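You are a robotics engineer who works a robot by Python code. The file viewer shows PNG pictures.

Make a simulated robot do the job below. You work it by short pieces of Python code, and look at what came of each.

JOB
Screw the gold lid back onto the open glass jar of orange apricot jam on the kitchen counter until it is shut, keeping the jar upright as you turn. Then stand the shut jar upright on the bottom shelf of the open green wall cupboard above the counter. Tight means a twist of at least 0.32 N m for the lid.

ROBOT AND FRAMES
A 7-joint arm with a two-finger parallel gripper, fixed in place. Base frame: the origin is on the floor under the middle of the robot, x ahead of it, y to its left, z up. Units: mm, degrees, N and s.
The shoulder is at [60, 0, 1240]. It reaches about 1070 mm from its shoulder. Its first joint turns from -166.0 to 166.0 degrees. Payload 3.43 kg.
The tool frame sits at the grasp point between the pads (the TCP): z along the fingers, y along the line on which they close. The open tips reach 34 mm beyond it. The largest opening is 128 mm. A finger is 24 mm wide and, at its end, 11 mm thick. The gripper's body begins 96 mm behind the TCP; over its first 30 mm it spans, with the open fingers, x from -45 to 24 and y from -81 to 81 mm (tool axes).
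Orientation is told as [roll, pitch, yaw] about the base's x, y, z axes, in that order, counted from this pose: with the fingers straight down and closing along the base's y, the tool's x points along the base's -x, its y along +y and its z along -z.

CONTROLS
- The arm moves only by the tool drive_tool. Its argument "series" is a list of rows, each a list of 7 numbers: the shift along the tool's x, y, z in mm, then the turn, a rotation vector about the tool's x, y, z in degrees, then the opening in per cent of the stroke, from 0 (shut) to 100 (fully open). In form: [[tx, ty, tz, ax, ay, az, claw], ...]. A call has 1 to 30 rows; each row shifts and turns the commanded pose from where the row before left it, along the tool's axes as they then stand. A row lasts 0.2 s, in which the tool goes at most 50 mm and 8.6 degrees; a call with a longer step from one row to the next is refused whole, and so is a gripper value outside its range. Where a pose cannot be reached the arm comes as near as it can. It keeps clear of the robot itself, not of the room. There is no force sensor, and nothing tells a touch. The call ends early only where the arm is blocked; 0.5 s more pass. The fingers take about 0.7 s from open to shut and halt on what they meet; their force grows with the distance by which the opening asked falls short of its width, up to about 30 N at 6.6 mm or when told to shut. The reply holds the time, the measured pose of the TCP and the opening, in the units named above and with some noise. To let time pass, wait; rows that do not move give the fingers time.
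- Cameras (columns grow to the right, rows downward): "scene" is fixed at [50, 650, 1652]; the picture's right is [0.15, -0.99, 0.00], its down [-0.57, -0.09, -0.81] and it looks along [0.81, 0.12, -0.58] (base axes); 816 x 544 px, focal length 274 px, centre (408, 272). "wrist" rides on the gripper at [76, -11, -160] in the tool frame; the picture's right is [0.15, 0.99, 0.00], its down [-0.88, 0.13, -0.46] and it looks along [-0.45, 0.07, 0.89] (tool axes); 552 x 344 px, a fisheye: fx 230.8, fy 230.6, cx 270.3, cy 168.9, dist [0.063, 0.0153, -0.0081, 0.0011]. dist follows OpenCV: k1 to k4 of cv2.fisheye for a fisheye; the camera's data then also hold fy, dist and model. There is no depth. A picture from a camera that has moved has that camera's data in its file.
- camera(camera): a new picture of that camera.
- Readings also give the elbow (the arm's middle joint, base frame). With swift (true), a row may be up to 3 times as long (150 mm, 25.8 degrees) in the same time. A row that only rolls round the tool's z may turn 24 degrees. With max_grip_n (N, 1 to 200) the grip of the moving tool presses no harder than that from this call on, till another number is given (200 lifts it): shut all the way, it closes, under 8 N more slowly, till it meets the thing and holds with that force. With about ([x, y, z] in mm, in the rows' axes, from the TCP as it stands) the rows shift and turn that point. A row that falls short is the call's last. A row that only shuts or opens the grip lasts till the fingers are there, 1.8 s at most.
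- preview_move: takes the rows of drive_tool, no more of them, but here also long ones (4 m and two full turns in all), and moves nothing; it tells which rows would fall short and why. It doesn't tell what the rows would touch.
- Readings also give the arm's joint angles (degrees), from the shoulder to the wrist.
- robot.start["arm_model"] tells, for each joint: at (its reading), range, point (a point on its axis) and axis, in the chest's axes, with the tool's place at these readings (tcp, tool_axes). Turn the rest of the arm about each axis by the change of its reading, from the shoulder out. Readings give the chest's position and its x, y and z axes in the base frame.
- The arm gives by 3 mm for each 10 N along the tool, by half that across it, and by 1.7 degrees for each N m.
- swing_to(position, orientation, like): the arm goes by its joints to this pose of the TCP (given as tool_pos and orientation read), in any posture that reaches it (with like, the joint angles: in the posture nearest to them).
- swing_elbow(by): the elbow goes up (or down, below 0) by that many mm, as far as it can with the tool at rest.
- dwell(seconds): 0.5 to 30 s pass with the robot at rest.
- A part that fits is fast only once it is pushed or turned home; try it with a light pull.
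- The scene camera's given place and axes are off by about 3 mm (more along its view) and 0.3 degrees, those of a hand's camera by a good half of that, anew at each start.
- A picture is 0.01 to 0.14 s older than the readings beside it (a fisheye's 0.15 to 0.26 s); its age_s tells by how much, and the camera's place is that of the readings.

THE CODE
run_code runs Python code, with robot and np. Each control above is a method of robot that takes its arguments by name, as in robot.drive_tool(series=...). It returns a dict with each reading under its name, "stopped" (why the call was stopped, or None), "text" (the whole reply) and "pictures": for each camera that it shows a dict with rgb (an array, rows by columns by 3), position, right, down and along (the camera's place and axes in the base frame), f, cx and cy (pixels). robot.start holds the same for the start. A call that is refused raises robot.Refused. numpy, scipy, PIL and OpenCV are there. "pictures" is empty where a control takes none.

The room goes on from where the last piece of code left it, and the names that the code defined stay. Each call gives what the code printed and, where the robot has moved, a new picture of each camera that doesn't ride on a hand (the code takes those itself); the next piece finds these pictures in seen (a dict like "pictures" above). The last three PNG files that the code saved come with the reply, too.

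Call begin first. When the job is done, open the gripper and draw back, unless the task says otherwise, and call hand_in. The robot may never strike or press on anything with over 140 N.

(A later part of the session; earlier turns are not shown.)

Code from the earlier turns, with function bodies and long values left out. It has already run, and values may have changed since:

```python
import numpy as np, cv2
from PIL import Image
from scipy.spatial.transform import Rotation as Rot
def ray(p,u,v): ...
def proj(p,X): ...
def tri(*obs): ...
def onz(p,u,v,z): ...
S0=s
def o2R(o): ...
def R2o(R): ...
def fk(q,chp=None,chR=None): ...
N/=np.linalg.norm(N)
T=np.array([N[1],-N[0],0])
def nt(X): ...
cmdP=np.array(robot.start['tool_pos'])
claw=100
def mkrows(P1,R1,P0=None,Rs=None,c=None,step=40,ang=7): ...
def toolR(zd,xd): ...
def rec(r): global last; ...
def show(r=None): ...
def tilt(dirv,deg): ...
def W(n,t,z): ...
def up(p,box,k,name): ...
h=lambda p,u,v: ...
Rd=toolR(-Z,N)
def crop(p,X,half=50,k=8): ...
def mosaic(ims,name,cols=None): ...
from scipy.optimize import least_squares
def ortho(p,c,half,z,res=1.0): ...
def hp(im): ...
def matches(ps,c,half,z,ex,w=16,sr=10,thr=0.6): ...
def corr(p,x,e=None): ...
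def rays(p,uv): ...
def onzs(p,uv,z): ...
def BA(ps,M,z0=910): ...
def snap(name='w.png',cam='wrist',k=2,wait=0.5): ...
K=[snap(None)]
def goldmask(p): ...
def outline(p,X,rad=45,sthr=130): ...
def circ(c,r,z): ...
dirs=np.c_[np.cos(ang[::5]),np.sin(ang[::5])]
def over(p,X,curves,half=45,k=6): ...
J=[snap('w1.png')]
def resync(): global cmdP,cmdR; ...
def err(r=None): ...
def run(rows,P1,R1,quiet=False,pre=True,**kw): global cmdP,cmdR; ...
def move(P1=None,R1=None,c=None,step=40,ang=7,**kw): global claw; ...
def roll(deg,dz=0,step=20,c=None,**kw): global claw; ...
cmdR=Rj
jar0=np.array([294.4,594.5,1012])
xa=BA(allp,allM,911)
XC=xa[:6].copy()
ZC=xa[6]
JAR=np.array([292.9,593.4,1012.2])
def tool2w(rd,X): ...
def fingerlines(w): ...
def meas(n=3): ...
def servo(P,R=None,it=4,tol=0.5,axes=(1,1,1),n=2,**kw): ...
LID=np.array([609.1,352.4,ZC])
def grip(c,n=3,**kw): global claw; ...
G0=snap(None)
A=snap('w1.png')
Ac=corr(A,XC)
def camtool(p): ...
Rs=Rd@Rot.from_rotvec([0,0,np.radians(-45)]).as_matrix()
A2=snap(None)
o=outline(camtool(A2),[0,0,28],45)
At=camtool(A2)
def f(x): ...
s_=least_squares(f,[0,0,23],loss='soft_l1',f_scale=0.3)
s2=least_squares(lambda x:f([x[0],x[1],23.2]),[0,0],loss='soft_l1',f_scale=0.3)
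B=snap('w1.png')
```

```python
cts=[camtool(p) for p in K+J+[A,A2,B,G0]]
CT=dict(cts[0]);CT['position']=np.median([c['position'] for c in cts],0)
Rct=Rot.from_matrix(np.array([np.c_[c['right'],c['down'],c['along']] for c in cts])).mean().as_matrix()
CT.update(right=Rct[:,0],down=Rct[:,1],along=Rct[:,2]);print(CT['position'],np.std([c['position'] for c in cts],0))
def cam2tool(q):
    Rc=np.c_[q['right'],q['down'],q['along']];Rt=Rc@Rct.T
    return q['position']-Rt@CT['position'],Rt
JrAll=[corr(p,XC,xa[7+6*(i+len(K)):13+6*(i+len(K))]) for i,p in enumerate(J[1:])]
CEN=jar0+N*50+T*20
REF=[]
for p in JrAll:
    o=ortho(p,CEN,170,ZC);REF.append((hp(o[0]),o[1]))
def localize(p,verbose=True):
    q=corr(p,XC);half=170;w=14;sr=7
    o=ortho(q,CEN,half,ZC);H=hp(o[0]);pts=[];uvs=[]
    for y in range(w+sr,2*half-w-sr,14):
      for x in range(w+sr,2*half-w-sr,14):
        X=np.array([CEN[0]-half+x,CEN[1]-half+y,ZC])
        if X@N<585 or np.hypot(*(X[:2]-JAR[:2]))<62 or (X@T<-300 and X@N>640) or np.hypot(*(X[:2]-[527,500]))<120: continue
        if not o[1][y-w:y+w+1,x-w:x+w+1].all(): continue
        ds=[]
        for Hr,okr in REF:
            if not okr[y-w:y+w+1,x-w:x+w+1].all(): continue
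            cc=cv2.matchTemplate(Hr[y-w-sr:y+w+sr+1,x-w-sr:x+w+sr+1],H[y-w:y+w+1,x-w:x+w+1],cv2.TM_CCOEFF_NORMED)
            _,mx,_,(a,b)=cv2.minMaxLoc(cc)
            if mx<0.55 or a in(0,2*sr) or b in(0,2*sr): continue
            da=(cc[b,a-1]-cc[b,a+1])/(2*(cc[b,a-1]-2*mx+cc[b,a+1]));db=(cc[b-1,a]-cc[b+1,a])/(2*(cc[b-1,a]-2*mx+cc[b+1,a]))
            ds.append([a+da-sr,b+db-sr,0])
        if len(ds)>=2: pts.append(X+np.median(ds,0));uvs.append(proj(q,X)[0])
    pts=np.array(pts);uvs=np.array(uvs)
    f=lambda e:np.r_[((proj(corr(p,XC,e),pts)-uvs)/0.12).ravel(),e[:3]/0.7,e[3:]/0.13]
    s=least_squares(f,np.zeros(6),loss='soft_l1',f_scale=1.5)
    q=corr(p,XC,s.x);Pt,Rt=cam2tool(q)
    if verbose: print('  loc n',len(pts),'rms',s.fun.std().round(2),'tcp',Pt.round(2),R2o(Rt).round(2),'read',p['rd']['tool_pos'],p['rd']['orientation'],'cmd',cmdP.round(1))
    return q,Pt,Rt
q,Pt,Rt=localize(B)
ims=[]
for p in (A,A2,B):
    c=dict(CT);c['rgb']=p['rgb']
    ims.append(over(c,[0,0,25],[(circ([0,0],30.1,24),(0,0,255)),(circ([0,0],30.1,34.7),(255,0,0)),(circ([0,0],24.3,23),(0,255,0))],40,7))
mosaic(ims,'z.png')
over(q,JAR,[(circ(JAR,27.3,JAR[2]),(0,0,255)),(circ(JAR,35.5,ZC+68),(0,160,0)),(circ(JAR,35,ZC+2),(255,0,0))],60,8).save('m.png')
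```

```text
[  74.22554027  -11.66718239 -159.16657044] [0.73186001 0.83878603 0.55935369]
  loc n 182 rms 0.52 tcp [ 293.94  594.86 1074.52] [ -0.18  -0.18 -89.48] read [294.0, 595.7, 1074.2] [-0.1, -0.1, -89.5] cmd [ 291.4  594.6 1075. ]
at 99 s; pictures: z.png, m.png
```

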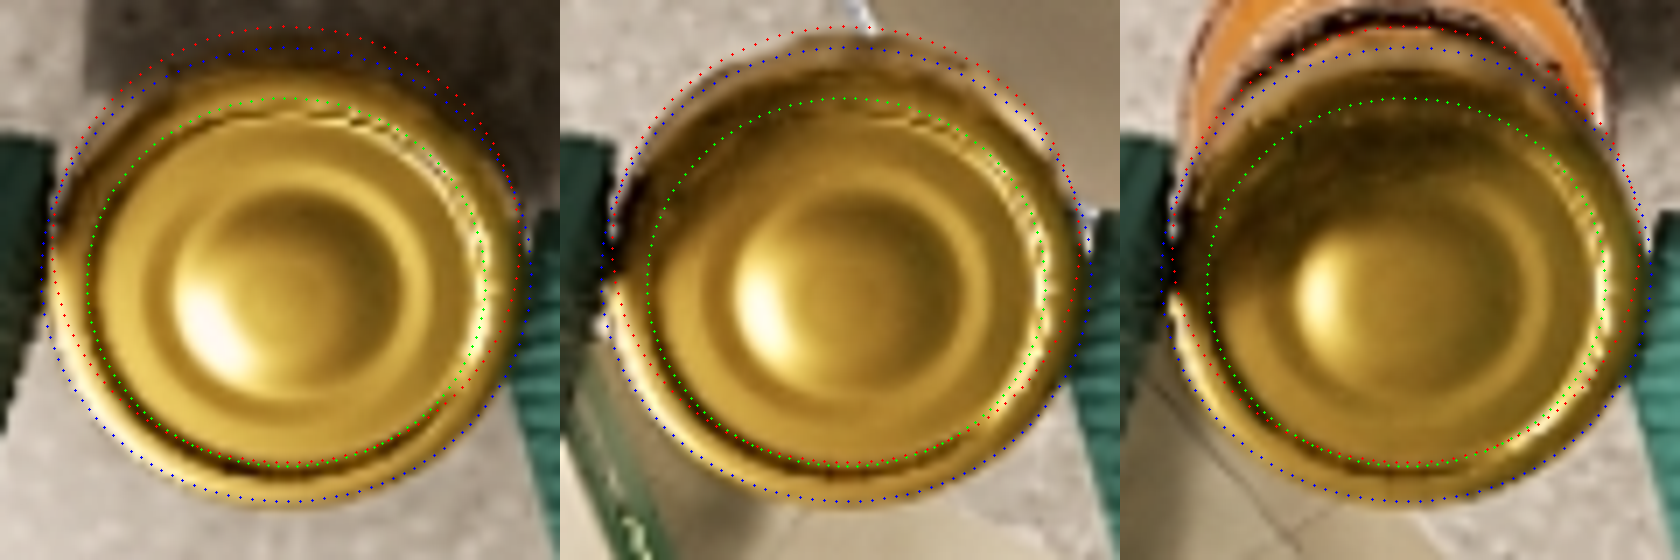

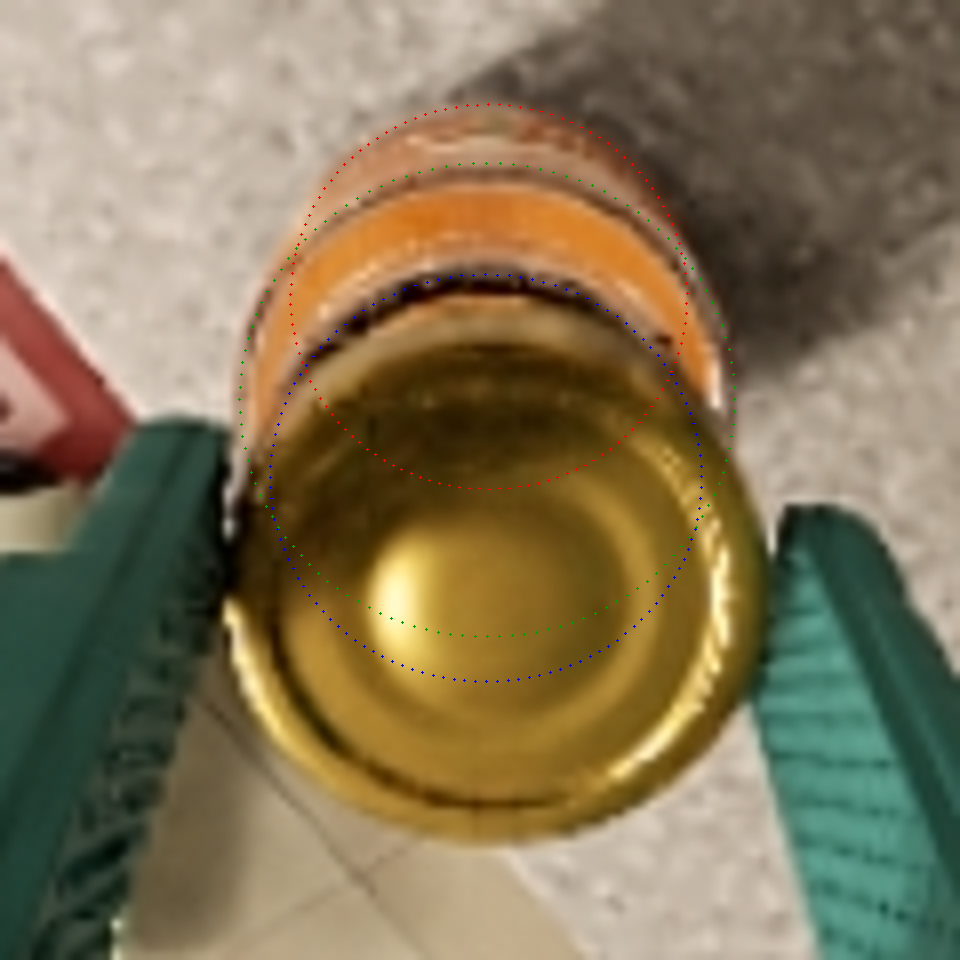

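```python
LT=np.array([-1.1,0.1,34.7])
def lidstate(name=None):
    p=snap(name);q,Pt,Rt=localize(p);L=Pt+Rt@LT
    print('  lid bottom - mouth',(L-JAR).round(2),'tilt',np.degrees(Rt[:2,2]).round(2),'w',p['rd']['gripper_width'],'q7',p['rd']['joint angles'][6])
    return p,q,Pt,Rt,L
move([290.3,594.3,1052],step=6)
for i in range(3):
    p,q,Pt,Rt,L=lidstate()
    e=(JAR-L)*[1,1,0]
    if np.abs(e).max()<0.35: break
    move(cmdP+0.8*e,quiet=True)
over(q,JAR,[(circ(JAR,27.3,JAR[2]),(0,0,255)),(circ(JAR,35.5,ZC+68),(0,160,0)),(circ(JAR,35,ZC+2),(255,0,0))],60,8).save('m.png')
```

```text
t 100.3 pos [292.9, 595.0, 1052.2] ori [-0.1, -0.2, -89.5] w 60.1 q [-30.0, 91.3, -84.3, 86.0, 91.1, -96.8, -154.3] elbow [415.4, 251.2, 1255.9] stop None
  err [2.6 0.7 0.2] [-0.2   0.1   0.09]
  loc n 176 rms 0.54 tcp [ 292.05  594.44 1051.95] [ -0.12  -0.22 -89.48] read [293.0, 594.9, 1052.6] [-0.1, -0.1, -89.5] cmd [ 290.3  594.3 1052. ]
  lid bottom - mouth [-0.82 -0.2   5.06] tilt [-0.12 -0.22] w 60.1 q7 -154.3
  loc n 176 rms 0.53 tcp [ 292.07  594.42 1052.05] [ -0.1   -0.22 -89.48] read [293.0, 594.9, 1052.7] [-0.1, -0.1, -89.5] cmd [ 291.   594.5 1052. ]
  lid bottom - mouth [-0.78 -0.22  5.15] tilt [-0.1  -0.22] w 60.1 q7 -154.3
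  loc n 176 rms 0.56 tcp [ 293.03  593.98 1051.73] [ -0.11  -0.23 -89.48] read [293.5, 595.8, 1053.1] [-0.1, -0.1, -89.5] cmd [ 291.6  594.6 1052. ]
  lid bottom - mouth [ 0.17 -0.66  4.84] tilt [-0.1  -0.23] w 60.1 q7 -154.4
at 103 s; pictures: scene, m.png
```

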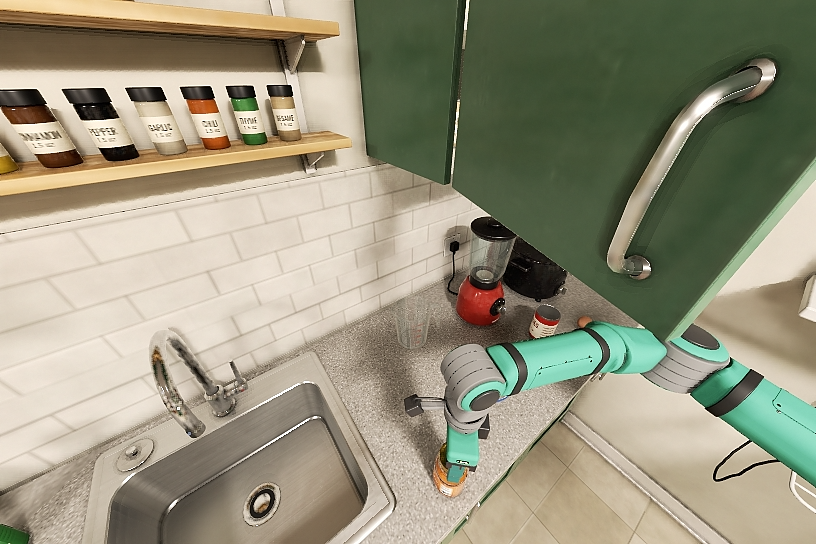

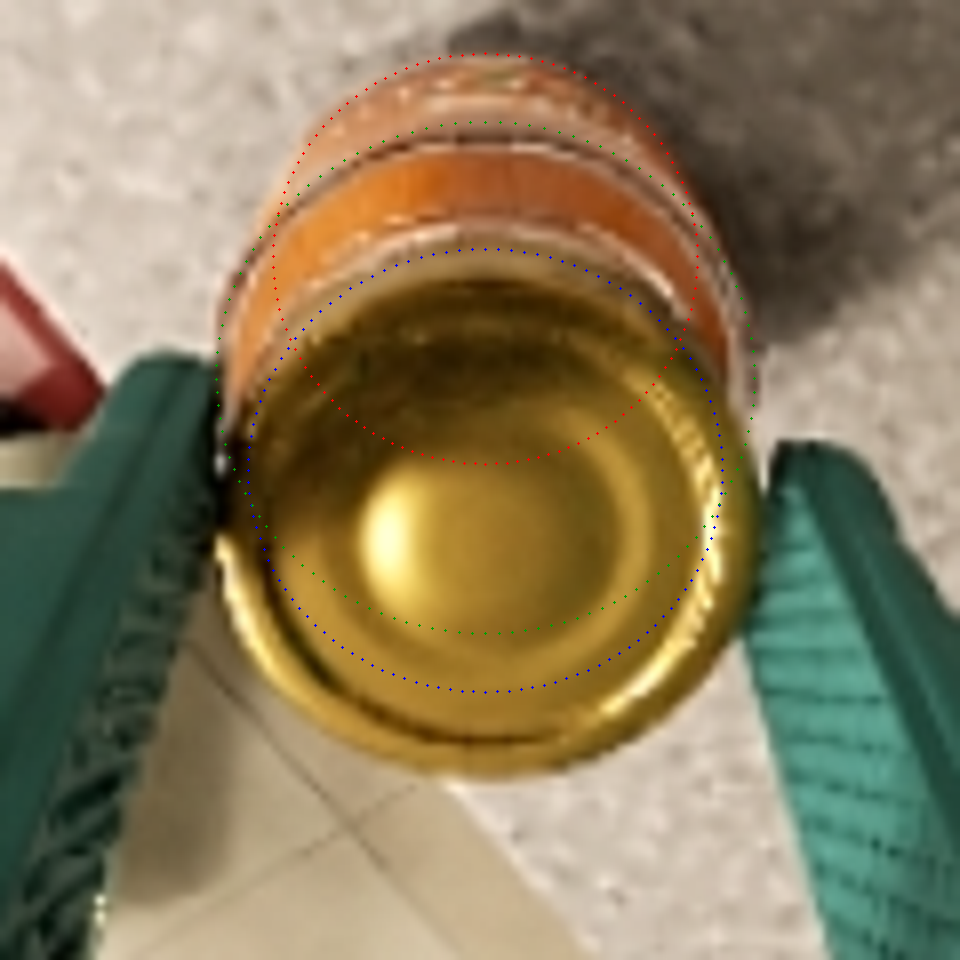

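```python
for z in (1049,1047,1045,1043,1041,1039,1037):
    move([cmdP[0],cmdP[1],z],quiet=True)
    p,q,Pt,Rt,L=lidstate()
    if Pt[2]-z>1.8: break
    e=(JAR-L)*[1,1,0]
    if z>=1047: move(cmdP+0.5*e,quiet=True)
over(q,JAR,[(circ(JAR,35.5,ZC+68),(0,160,0)),(circ(JAR,35,ZC+2),(255,0,0))],60,8).save('m.png')
```

```text
loc n 176 rms 0.52 tcp [ 292.4   594.09 1049.02] [ -0.1   -0.23 -89.49] read [293.4, 593.7, 1049.0] [-0.1, -0.1, -89.5] cmd [ 291.4  595.2 1049. ]
  lid bottom - mouth [-0.45 -0.55  2.12] tilt [-0.1  -0.23] w 60.1 q7 -154.3
  loc n 175 rms 0.53 tcp [ 292.62  594.75 1047.12] [ -0.11  -0.23 -89.48] read [292.0, 595.0, 1048.1] [-0.1, -0.1, -89.5] cmd [ 291.7  595.4 1047. ]
  lid bottom - mouth [-0.24  0.11  0.22] tilt [-0.11 -0.24] w 60.1 q7 -154.4
  loc n 173 rms 0.52 tcp [ 292.91  594.39 1044.08] [-8.000e-02 -2.200e-01 -8.948e+01] read [293.5, 594.7, 1044.5] [-0.1, -0.1, -89.5] cmd [ 291.8  595.4 1045. ]
  lid bottom - mouth [ 0.08 -0.25 -2.81] tilt [-0.08 -0.23] w 60.1 q7 -154.4
  loc n 171 rms 0.54 tcp [ 293.64  594.24 1042.18] [ -0.1   -0.21 -89.49] read [294.5, 594.2, 1042.6] [-0.1, -0.1, -89.5] cmd [ 291.8  595.4 1043. ]
  lid bottom - mouth [ 0.79 -0.39 -4.72] tilt [-0.1  -0.22] w 60.1 q7 -154.5
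  loc n 170 rms 0.57 tcp [ 293.27  593.3  1040.51] [-3.000e-02 -2.200e-01 -8.951e+01] read [294.2, 593.5, 1041.1] [0.0, -0.1, -89.5] cmd [ 291.8  595.4 1041. ]
  lid bottom - mouth [ 0.46 -1.33 -6.39] tilt [-0.03 -0.22] w 60.1 q7 -154.3
  loc n 170 rms 0.55 tcp [ 293.46  593.35 1040.54] [ -0.11  -0.24 -89.49] read [294.3, 593.5, 1041.1] [-0.1, -0.1, -89.5] cmd [ 291.8  595.4 1039. ]
  lid bottom - mouth [ 0.6  -1.3  -6.35] tilt [-0.11 -0.24] w 60.1 q7 -154.4
  loc n 169 rms 0.57 tcp [ 293.49  593.88 1040.62] [ -0.13  -0.41 -89.49] read [294.0, 594.6, 1039.9] [-0.1, -0.3, -89.6] cmd [ 291.8  595.4 1037. ]
  lid bottom - mouth [ 0.62 -0.87 -6.27] tilt [-0.12 -0.41] w 60.1 q7 -154.5
at 111 s; pictures: scene, m.png
```

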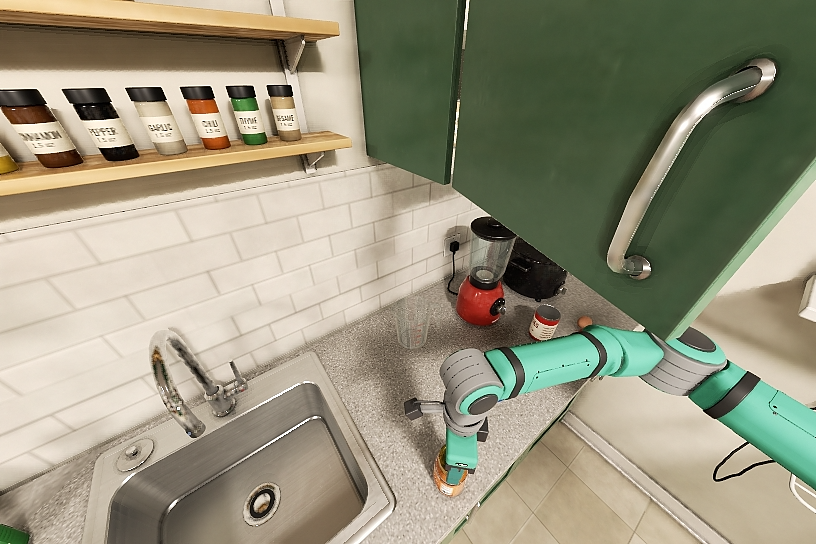

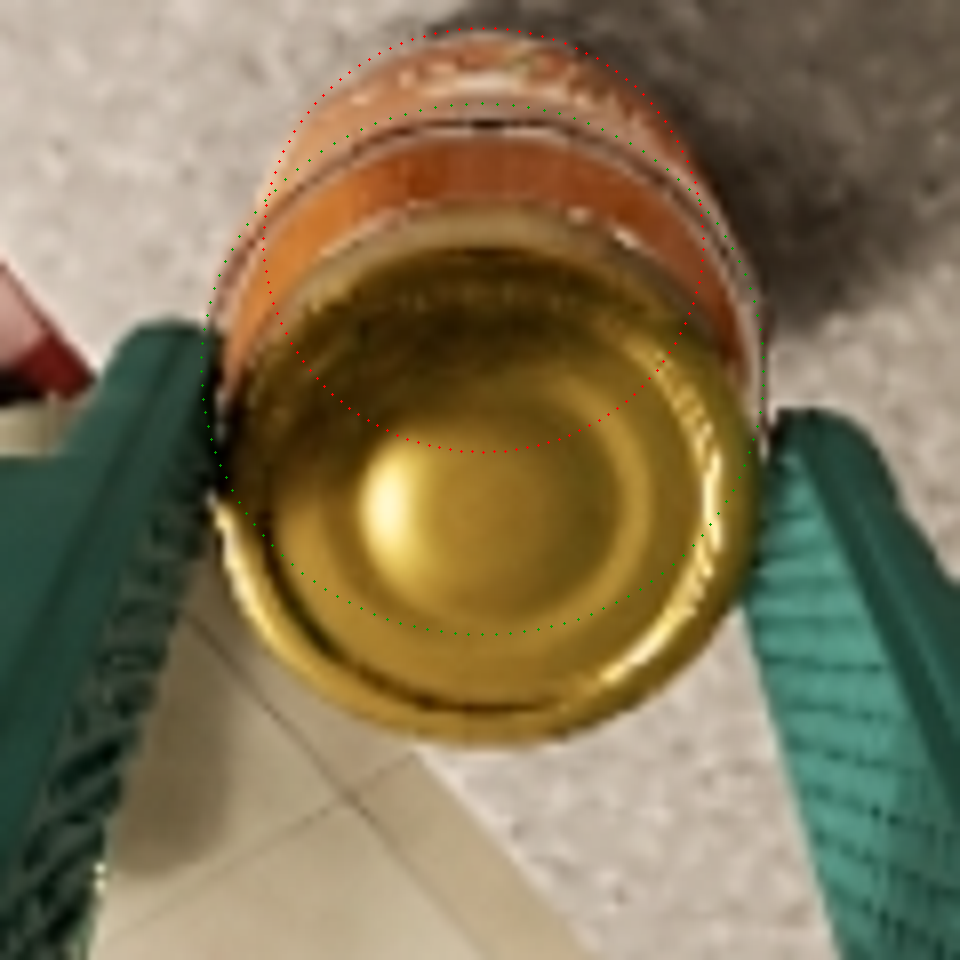

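```python
BIAS=np.array([-1.3,1.0,0])
def Ryaw(a): return Rs@Rot.from_rotvec([0,0,np.radians(a)]).as_matrix()
turn=0.0;HIST=[]
def yawof(R):
    return np.degrees(Rot.from_matrix(cmdR.T@R).as_rotvec())
def scene(): return robot.camera(camera='scene')['pictures']['scene']
def scrop(s,k=8): return Image.fromarray(s['rgb']).crop((425,445,477,505)).resize((52*k,60*k),Image.BICUBIC)
def screw(a,z,ang=6,**kw):
    global turn
    R=Ryaw(a);P=JAR-R@LT+BIAS;P[2]=z
    move(P,R,ang=ang,step=2,quiet=True,**kw);turn=a
    p=snap(None);q,Pt,Rt=localize(p,False);L=Pt+Rt@LT;s=scene()
    lag=-yawof(Rt)[2];lagr=-yawof(o2R(last['orientation']))[2]
    print(f'turn {a:.1f} cmdz {z:.1f} z {Pt[2]:.2f} press {(Pt[2]-z)/0.3:.0f}N off {(L-JAR)[:2].round(2)} tilt {np.degrees(Rt[:2,2]).round(2)} lag {lag:.2f}/{lagr:.2f} w {last["gripper_width"]} q7 {last["joint angles"][6]}')
    HIST.append(dict(a=a,z=z,p=p,q=q,Pt=Pt,Rt=Rt,s=s,lag=lag))
def unwrap(q,r=35.5,c=None,k=3):
    c=JAR if c is None else c
    ph=np.radians(np.arange(0,360,1/k));zz=np.arange(ZC+78,ZC,-0.75);PH,ZZ=np.meshgrid(ph,zz)
    X=np.c_[c[0]+r*np.cos(PH.ravel()),c[1]+r*np.sin(PH.ravel()),ZZ.ravel()]
    uv=proj(q,X).astype(np.float32).reshape(*PH.shape,2);im=cv2.remap(q['rgb'],uv[...,0],uv[...,1],cv2.INTER_CUBIC)
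    d=q['position'][:2]-c[:2];vis=(np.cos(ph)*d[0]+np.sin(ph)*d[1])>r
    im[:,~vis]=0
    for g in range(0,360,10): im[:(8 if g%30==0 else 4),g*k]=(0,255,255)
    return Image.fromarray(im)
for a in (0,30,60,90): screw(a,1037)
mosaic([scrop(H['s'],6) for H in HIST],'m.png')
mosaic([unwrap(p) for p in JrAll[1:]]+[unwrap(H['q']) for H in HIST],'u.png',1)
```

```text
turn 0.0 cmdz 1037.0 z 1040.50 press 12N off [ 0.45 -1.2 ] tilt [-0.02 -0.26] lag 0.08/-0.01 w 60.1 q7 -154.3
turn 30.0 cmdz 1037.0 z 1040.18 press 11N off [0.06 0.16] tilt [-0.1  -0.03] lag 0.50/0.49 w 60.1 q7 -124.8
turn 60.0 cmdz 1037.0 z 1040.13 press 10N off [0.04 0.06] tilt [-0.22 -0.08] lag 0.37/0.29 w 60.1 q7 -94.8
turn 90.0 cmdz 1037.0 z 1039.64 press 9N off [ 0.32 -0.34] tilt [ 0.01 -0.02] lag 0.33/0.39 w 60.1 q7 -64.6
at 118 s; pictures: scene, m.png, u.png
```

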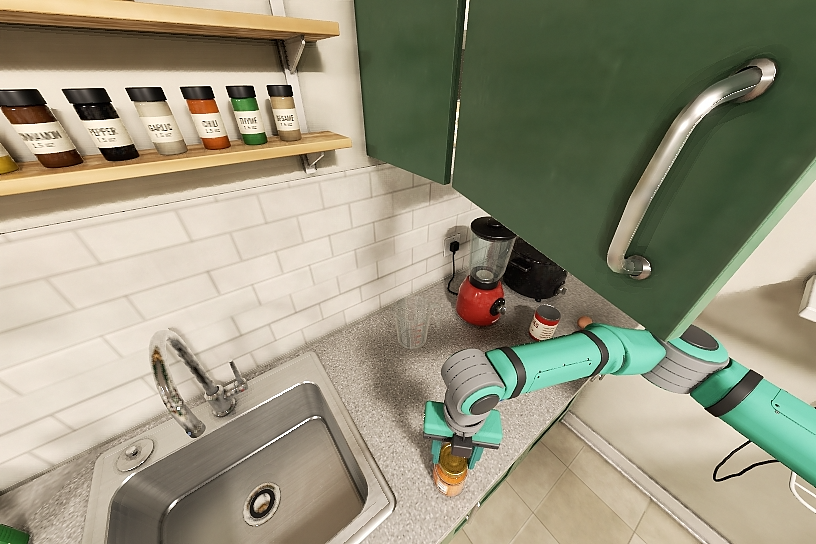

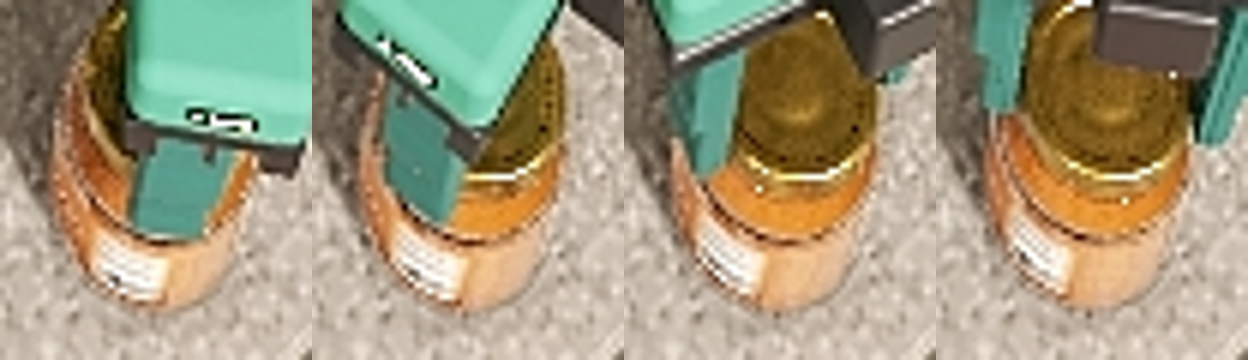

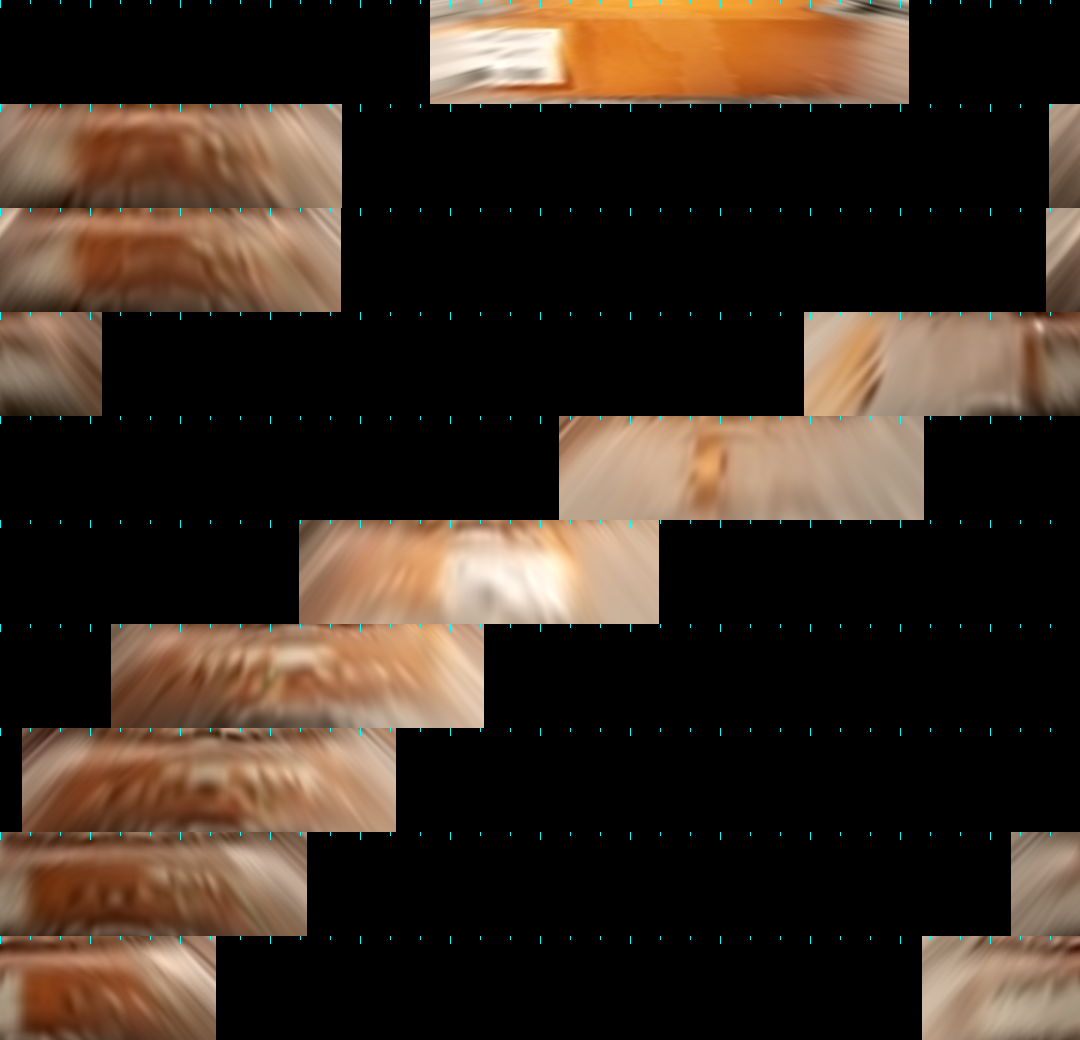

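```python
def labelang(s,dbg=False):
    # white label on the jar as seen by the scene camera: angle of its edges
    q=dict(s);q['cx']=s['cx']+SOFF[0];q['cy']=s['cy']+SOFF[1]
    ph=np.radians(np.arange(90,250,0.5));zz=np.arange(ZC+52,ZC+28,-2.);PH,ZZ=np.meshgrid(ph,zz)
    X=np.c_[JAR[0]+35.5*np.cos(PH.ravel()),JAR[1]+35.5*np.sin(PH.ravel()),ZZ.ravel()]
    uv=proj(q,X).astype(np.float32).reshape(*PH.shape,2);im=cv2.remap(s['rgb'],uv[...,0],uv[...,1],cv2.INTER_LINEAR).astype(float)
    b=im[...,2].mean(0);g=np.gradient(cv2.GaussianBlur(b[None],(0,0),3)[0])
    return round(float(np.degrees(ph[np.argmin(g[10:-40])+10])),1),round(float(np.degrees(ph[np.argmax(g[10:-40])+10])),1)
SOFF=[0,0]
over(S0,JAR-[0,0,50],[(circ(JAR,27.3,JAR[2]),(0,0,255)),(circ(JAR,35.5,ZC+68),(0,160,0)),(circ(JAR,35,ZC+2),(255,0,0))],35,12).save('z.png')
print(labelang(S0),[labelang(H['s']) for H in HIST])
screw(90,1034.5);screw(90,1032)
for a in (110,130): screw(a,1032-(a-90)*0.008);print('   label',labelang(HIST[-1]['s']))
mosaic([scrop(H['s'],6) for H in HIST[-4:]],'m.png')
mosaic([crop(dict(CT,rgb=H['p']['rgb']),[0,0,40],50,4)[0] for H in HIST[-4:]],'u.png')
```

```text
(182.5, 141.0) [(183.0, 142.0), (175.0, 133.0), (168.0, 126.0), (166.5, 123.0)]
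turn 90.0 cmdz 1034.5 z 1039.63 press 17N off [ 0.26 -0.23] tilt [ 0.03 -0.08] lag 0.30/0.39 w 60.1 q7 -64.6
turn 90.0 cmdz 1032.0 z 1039.58 press 25N off [ 0.28 -0.32] tilt [0.03 0.01] lag 0.28/0.39 w 60.1 q7 -64.6
turn 110.0 cmdz 1031.8 z 1039.46 press 25N off [0.1  0.06] tilt [ 0.04 -0.1 ] lag 0.45/0.49 w 60.1 q7 -44.8
   label (166.5, 122.5)
turn 130.0 cmdz 1031.7 z 1039.19 press 25N off [0.15 0.12] tilt [ 0.08 -0.04] lag 0.36/0.29 w 60.1 q7 -24.6
   label (166.5, 122.5)
at 123 s; pictures: scene, z.png, m.png, u.png
```

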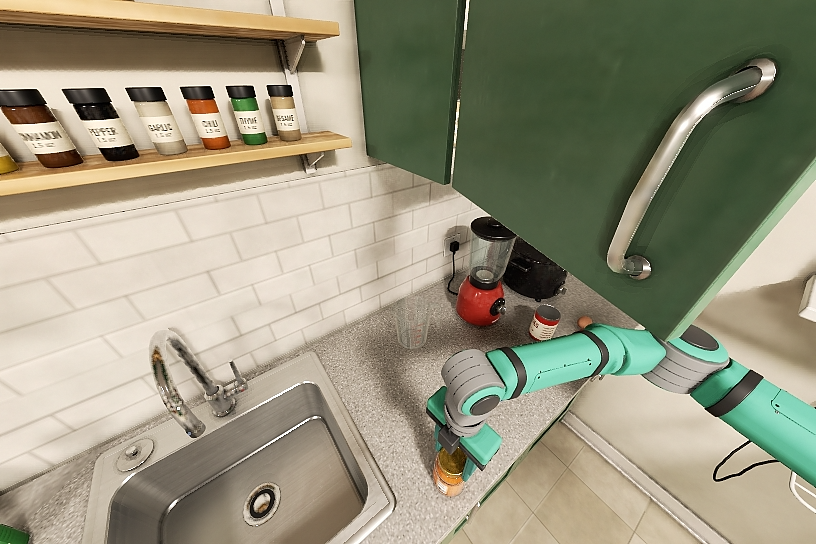

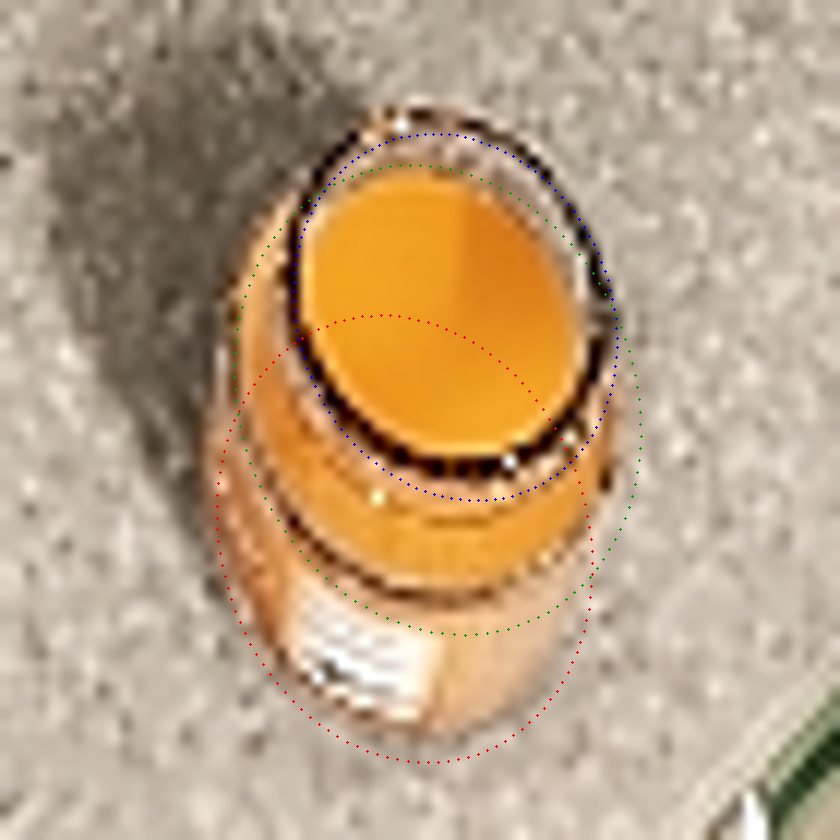

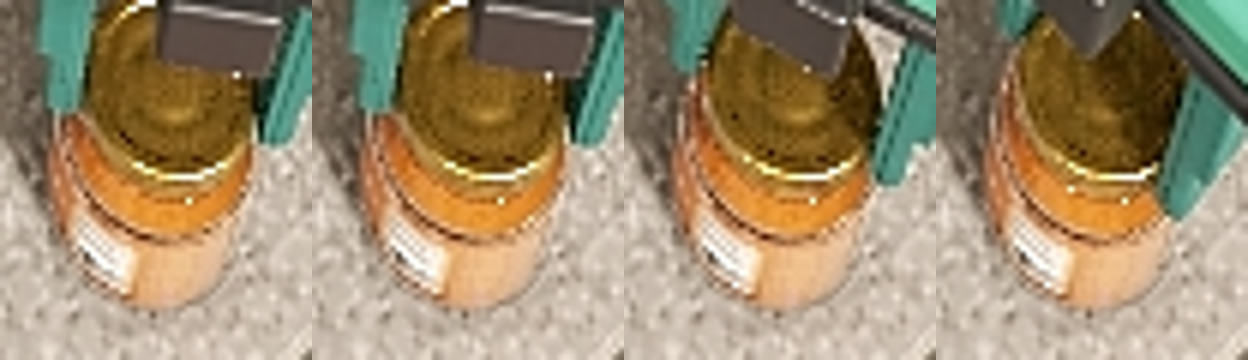

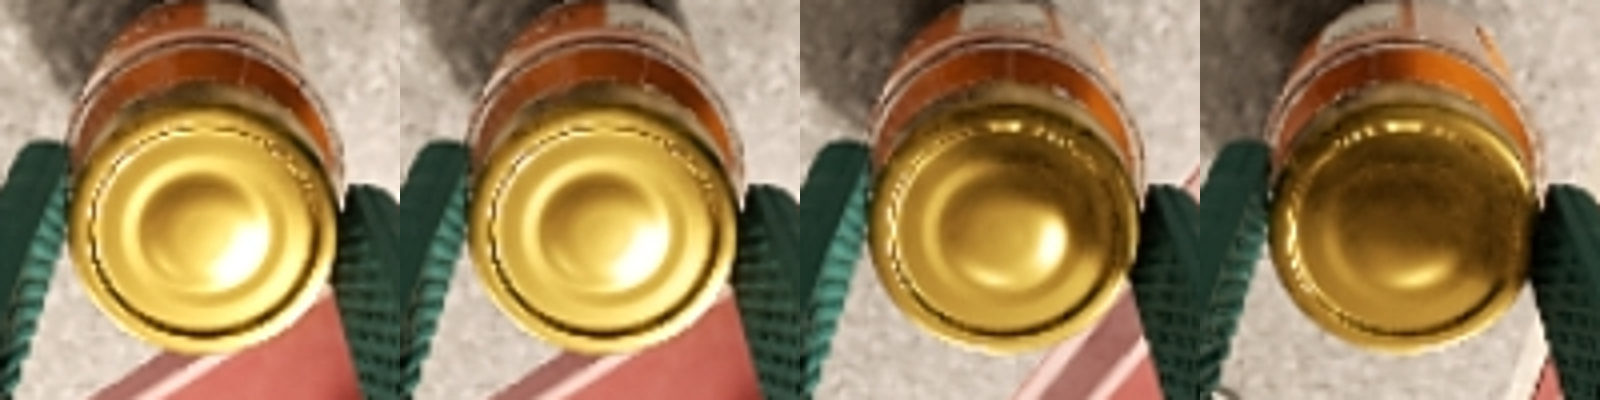

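```python
SOFF=[-1.0,-2.0]
lab0=labelang(HIST[-1]['s']);print(lab0)
for a in range(150,321,20):
    screw(a,HIST[-1]['Pt'][2]-0.2-7.8);lb=labelang(HIST[-1]['s']);print('   label',lb)
    if HIST[-1]['lag']>0.9 or (abs(lb[0]-lab0[0])>4 and abs(lb[1]-lab0[1])>4): break
mosaic([scrop(H['s'],5) for H in HIST[-6:]],'m.png')
mosaic([crop(dict(CT,rgb=H['p']['rgb']),[0,0,40],55,4)[0] for H in HIST[-4:]],'u.png')
```

```text
(171.0, 129.0)
turn 150.0 cmdz 1031.2 z 1039.14 press 27N off [0.4  0.36] tilt [ 0.03 -0.03] lag 0.23/0.19 w 60.1 q7 -4.4
   label (170.5, 129.0)
turn 170.0 cmdz 1031.1 z 1039.18 press 27N off [0.66 0.24] tilt [-0.05  0.17] lag 0.45/0.39 w 60.1 q7 15.6
   label (170.5, 129.0)
turn 190.0 cmdz 1031.2 z 1038.92 press 26N off [0.79 0.37] tilt [-0.15  0.03] lag 0.31/0.19 w 60.1 q7 35.6
   label (170.5, 128.5)
turn 210.0 cmdz 1030.9 z 1038.73 press 26N off [0.79 0.5 ] tilt [ 0.02 -0.08] lag 0.13/0.19 w 60.1 q7 55.8
   label (170.0, 128.5)
turn 230.0 cmdz 1030.7 z 1038.43 press 26N off [0.9  0.05] tilt [0.15 0.05] lag 0.27/0.19 w 60.1 q7 75.8
   label (170.5, 128.5)
turn 250.0 cmdz 1030.4 z 1037.92 press 25N off [0.95 0.28] tilt [ 0.16 -0.14] lag 0.17/0.29 w 60.1 q7 95.7
   label (170.0, 128.0)
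turn 270.0 cmdz 1029.9 z 1037.82 press 26N off [0.64 0.14] tilt [-0.05 -0.08] lag 0.36/0.29 w 60.1 q7 115.5
   label (165.5, 125.0)
turn 290.0 cmdz 1029.8 z 1038.05 press 27N off [ 0.43 -0.33] tilt [-0.02 -0.04] lag 0.43/0.49 w 60.1 q7 135.5
   label (148.5, 156.0)
at 136 s; pictures: scene, m.png, u.png
```

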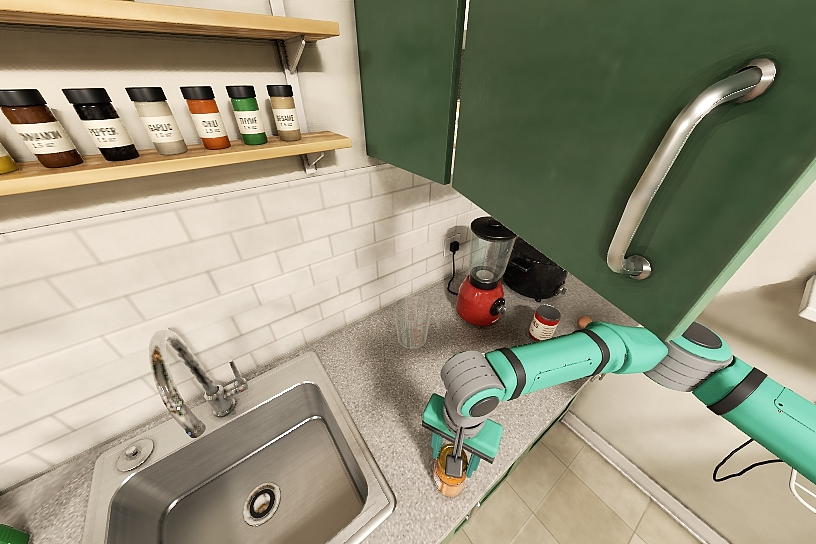

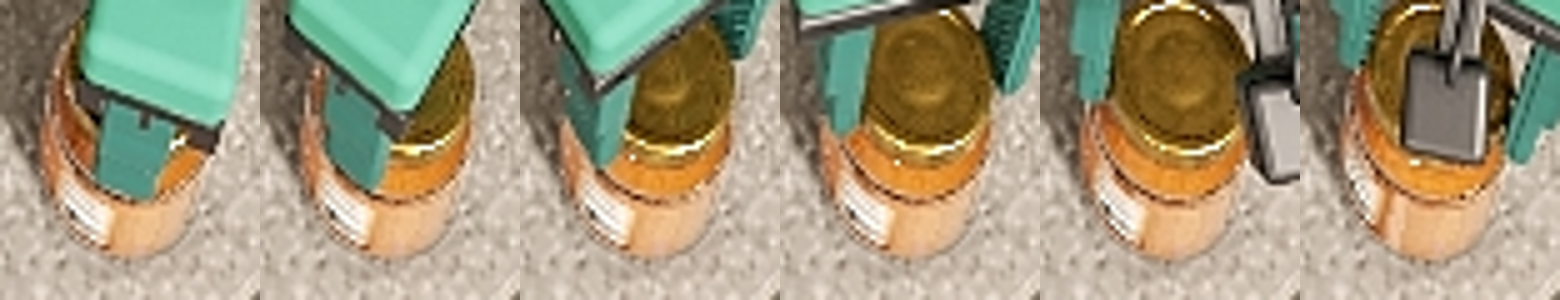

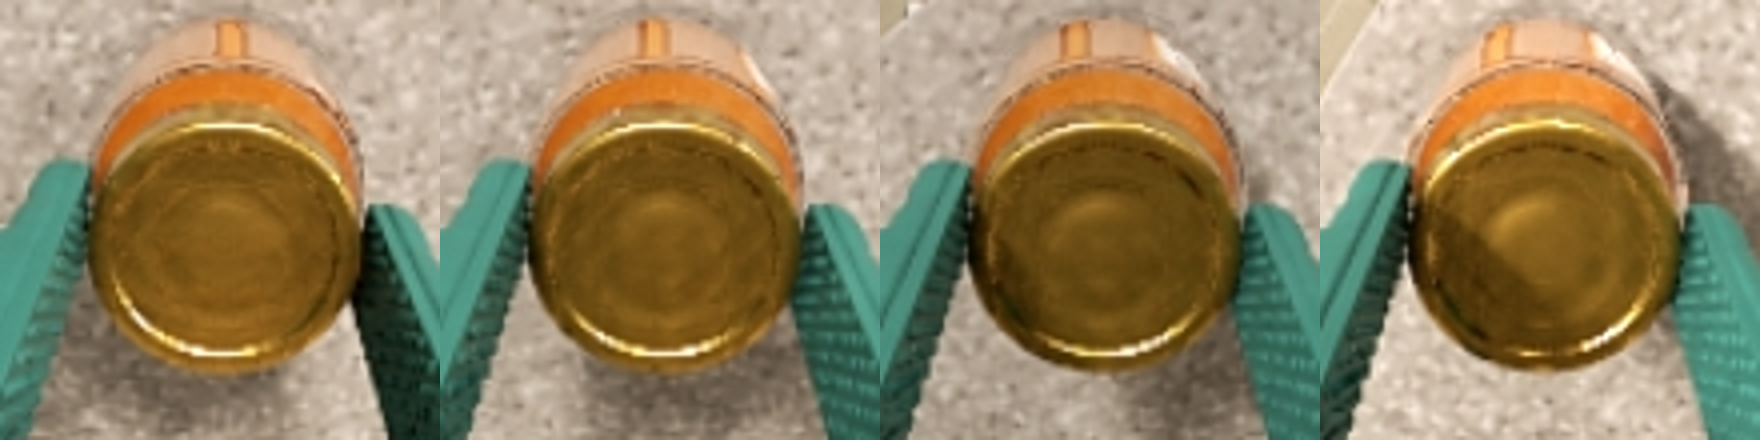

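```python
screw(290,1038)
grip(62,4)
def free(a,z=1038,ang=6):
    global turn
    R=Ryaw(a);P=JAR+BIAS;P[2]=z
    move(P,R,ang=ang,step=5,quiet=True);turn=a
    p=snap(None);q,Pt,Rt=localize(p,False)
    lag=-yawof(Rt)[2];lagr=-yawof(o2R(last['orientation']))[2]
    print(f'free {a} z {Pt[2]:.2f} off {(Pt-JAR)[:2].round(2)} lag {lag:.2f}/{lagr:.2f} q7 {last["joint angles"][6]}')
    return p,q,Pt,Rt,lag
move(cmdP+[0,0,20],quiet=True)
roll(-290);turn=0
FL=[]
for a in (0,5,10,15,20,25,30,35,40,45,50):
    FL.append(free(a,1058,ang=2.5))
print(np.mean([f[4] for f in FL[1:]]),np.std([f[4] for f in FL[1:]]))
p,q=FL[-1][:2]
over(q,JAR,[(circ(JAR,30.1,1014),(0,0,255)),(circ(JAR,35.5,ZC+68),(0,160,0)),(circ(JAR,35,ZC+2),(255,0,0))],60,8).save('m.png')
```

```text
turn 290.0 cmdz 1038.0 z 1038.11 press 0N off [ 0.29 -0.32] tilt [ 0.05 -0.06] lag 0.28/0.19 w 60.1 q7 135.7
t 139.0 pos [292.1, 593.0, 1039.2] ori [0.0, 0.0, -19.4] w 79.3 q [-29.6, 92.0, -87.0, 86.7, 91.8, -94.0, 135.7] elbow [416.2, 246.2, 1258.2] stop None
  err [ 1.6 -1.7  1.2] [0.   0.   0.19]
t 143.7 pos [293.9, 594.0, 1058.2] ori [0.1, -0.1, -89.5] w 79.3 q [-30.0, 90.5, -82.4, 86.2, 89.9, -98.6, -154.3] elbow [417.9, 251.7, 1251.5] stop None
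  err [ 3.4 -0.7  0.2] [-0.1  -0.1   0.09]
free 0 z 1057.79 off [0.53 0.44] lag -0.08/-0.01 q7 -154.2
free 5 z 1057.58 off [0.71 0.21] lag 0.16/-0.01 q7 -149.4
free 10 z 1057.30 off [0.56 0.11] lag 0.18/0.10 q7 -144.5
free 15 z 1057.84 off [ 0.11 -0.3 ] lag 0.01/-0.11 q7 -139.2
free 20 z 1057.89 off [-0.02 -0.03] lag 0.10/0.09 q7 -134.3
free 25 z 1057.38 off [0.94 0.11] lag 0.18/0.19 q7 -129.5
free 30 z 1057.49 off [0.36 0.45] lag 0.44/0.39 q7 -124.7
free 35 z 1057.54 off [0.96 0.18] lag 0.10/0.09 q7 -119.5
free 40 z 1058.16 off [ 0.69 -0.42] lag 0.38/0.49 q7 -114.7
free 45 z 1057.90 off [1.16 0.38] lag 0.07/0.09 q7 -109.5
free 50 z 1058.02 off [1.51 0.1 ] lag 0.20/0.29 q7 -104.6
0.18115752896634846 0.12674546378419643
at 158 s; pictures: scene, m.png
```

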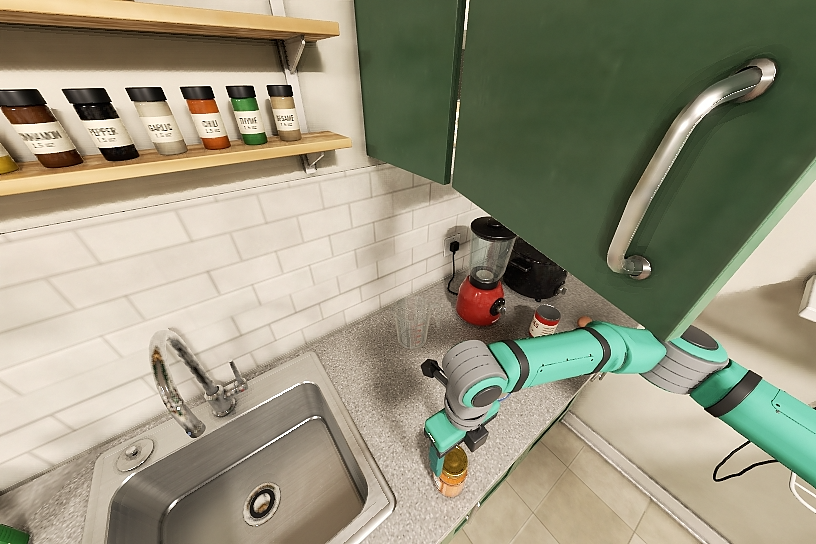

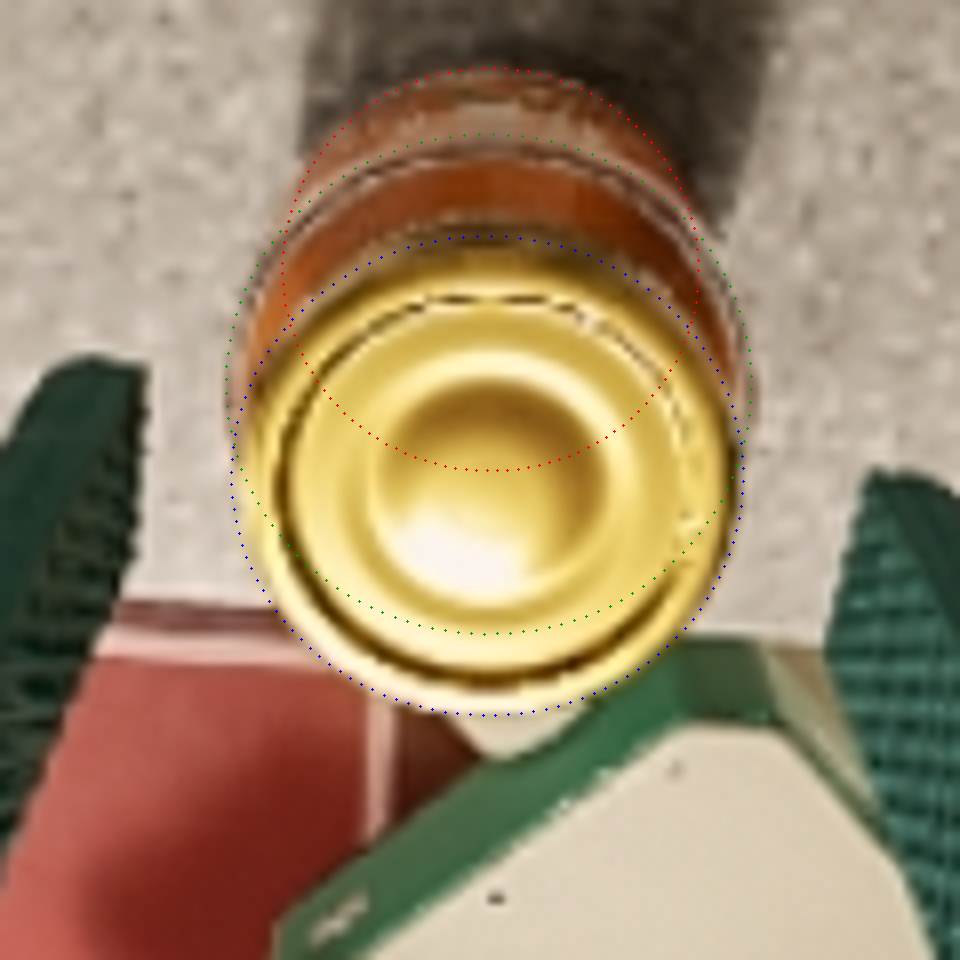

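```python
move(cmdP,Ryaw(142),quiet=True);turn=142
BIAS=np.array([-1.9,0.8,0]);LT=np.array([0,0,34.7])
p,q,Pt,Rt,_=free(142,1038.3)
BIAS=BIAS+(JAR-Pt)*[0.7,0.7,0]
p,q,Pt,Rt,_=free(142,1038.3)
grip(49,2);grip(0,5)
HIST=[]
for z in (1038.3,1032,1028,1025,1022): screw(142,z)
mosaic([crop(dict(CT,rgb=H['p']['rgb']),[0,0,40],55,4)[0] for H in HIST[-4:]],'u.png')
```

```text
free 142 z 1037.73 off [0.2  0.08] lag 0.06/-0.21 q7 -12.3
free 142 z 1037.75 off [0.2  0.08] lag 0.06/-0.21 q7 -12.3
t 164.6 pos [294.3, 595.0, 1038.0] ori [0.2, -0.1, 128.2] w 63.3 q [-29.6, 90.4, -85.0, 86.4, 90.3, -95.8, -12.3] elbow [419.4, 250.9, 1245.9] stop None
  err [ 3.4  0.9 -0.3] [-0.05  0.22 -0.21]
t 166.0 pos [294.1, 594.9, 1038.2] ori [0.2, -0.2, 128.5] w 59.9 q [-29.5, 90.3, -84.9, 86.5, 90.3, -95.8, -12.4] elbow [417.2, 249.6, 1247.1] stop None
  err [ 3.2  0.8 -0.1] [0.03 0.28 0.1 ]
turn 142.0 cmdz 1038.3 z 1038.50 press 1N off [0.34 0.27] tilt [-0.29 -0.01] lag 0.12/0.10 w 59.9 q7 -12.4
turn 142.0 cmdz 1032.0 z 1038.24 press 21N off [-0.02  0.27] tilt [-0.1   0.07] lag 0.07/-0.01 w 59.9 q7 -12.2
turn 142.0 cmdz 1028.0 z 1038.28 press 34N off [0.15 0.3 ] tilt [-0.09  0.11] lag -0.01/-0.11 w 59.9 q7 -12.2
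turn 142.0 cmdz 1025.0 z 1038.23 press 44N off [0.23 0.39] tilt [-0.06  0.07] lag -0.08/-0.11 w 59.9 q7 -12.1
turn 142.0 cmdz 1022.0 z 1038.10 press 54N off [0.32 0.43] tilt [-0.14  0.01] lag -0.10/-0.01 w 59.9 q7 -12.2
at 172 s; pictures: scene, u.png
```

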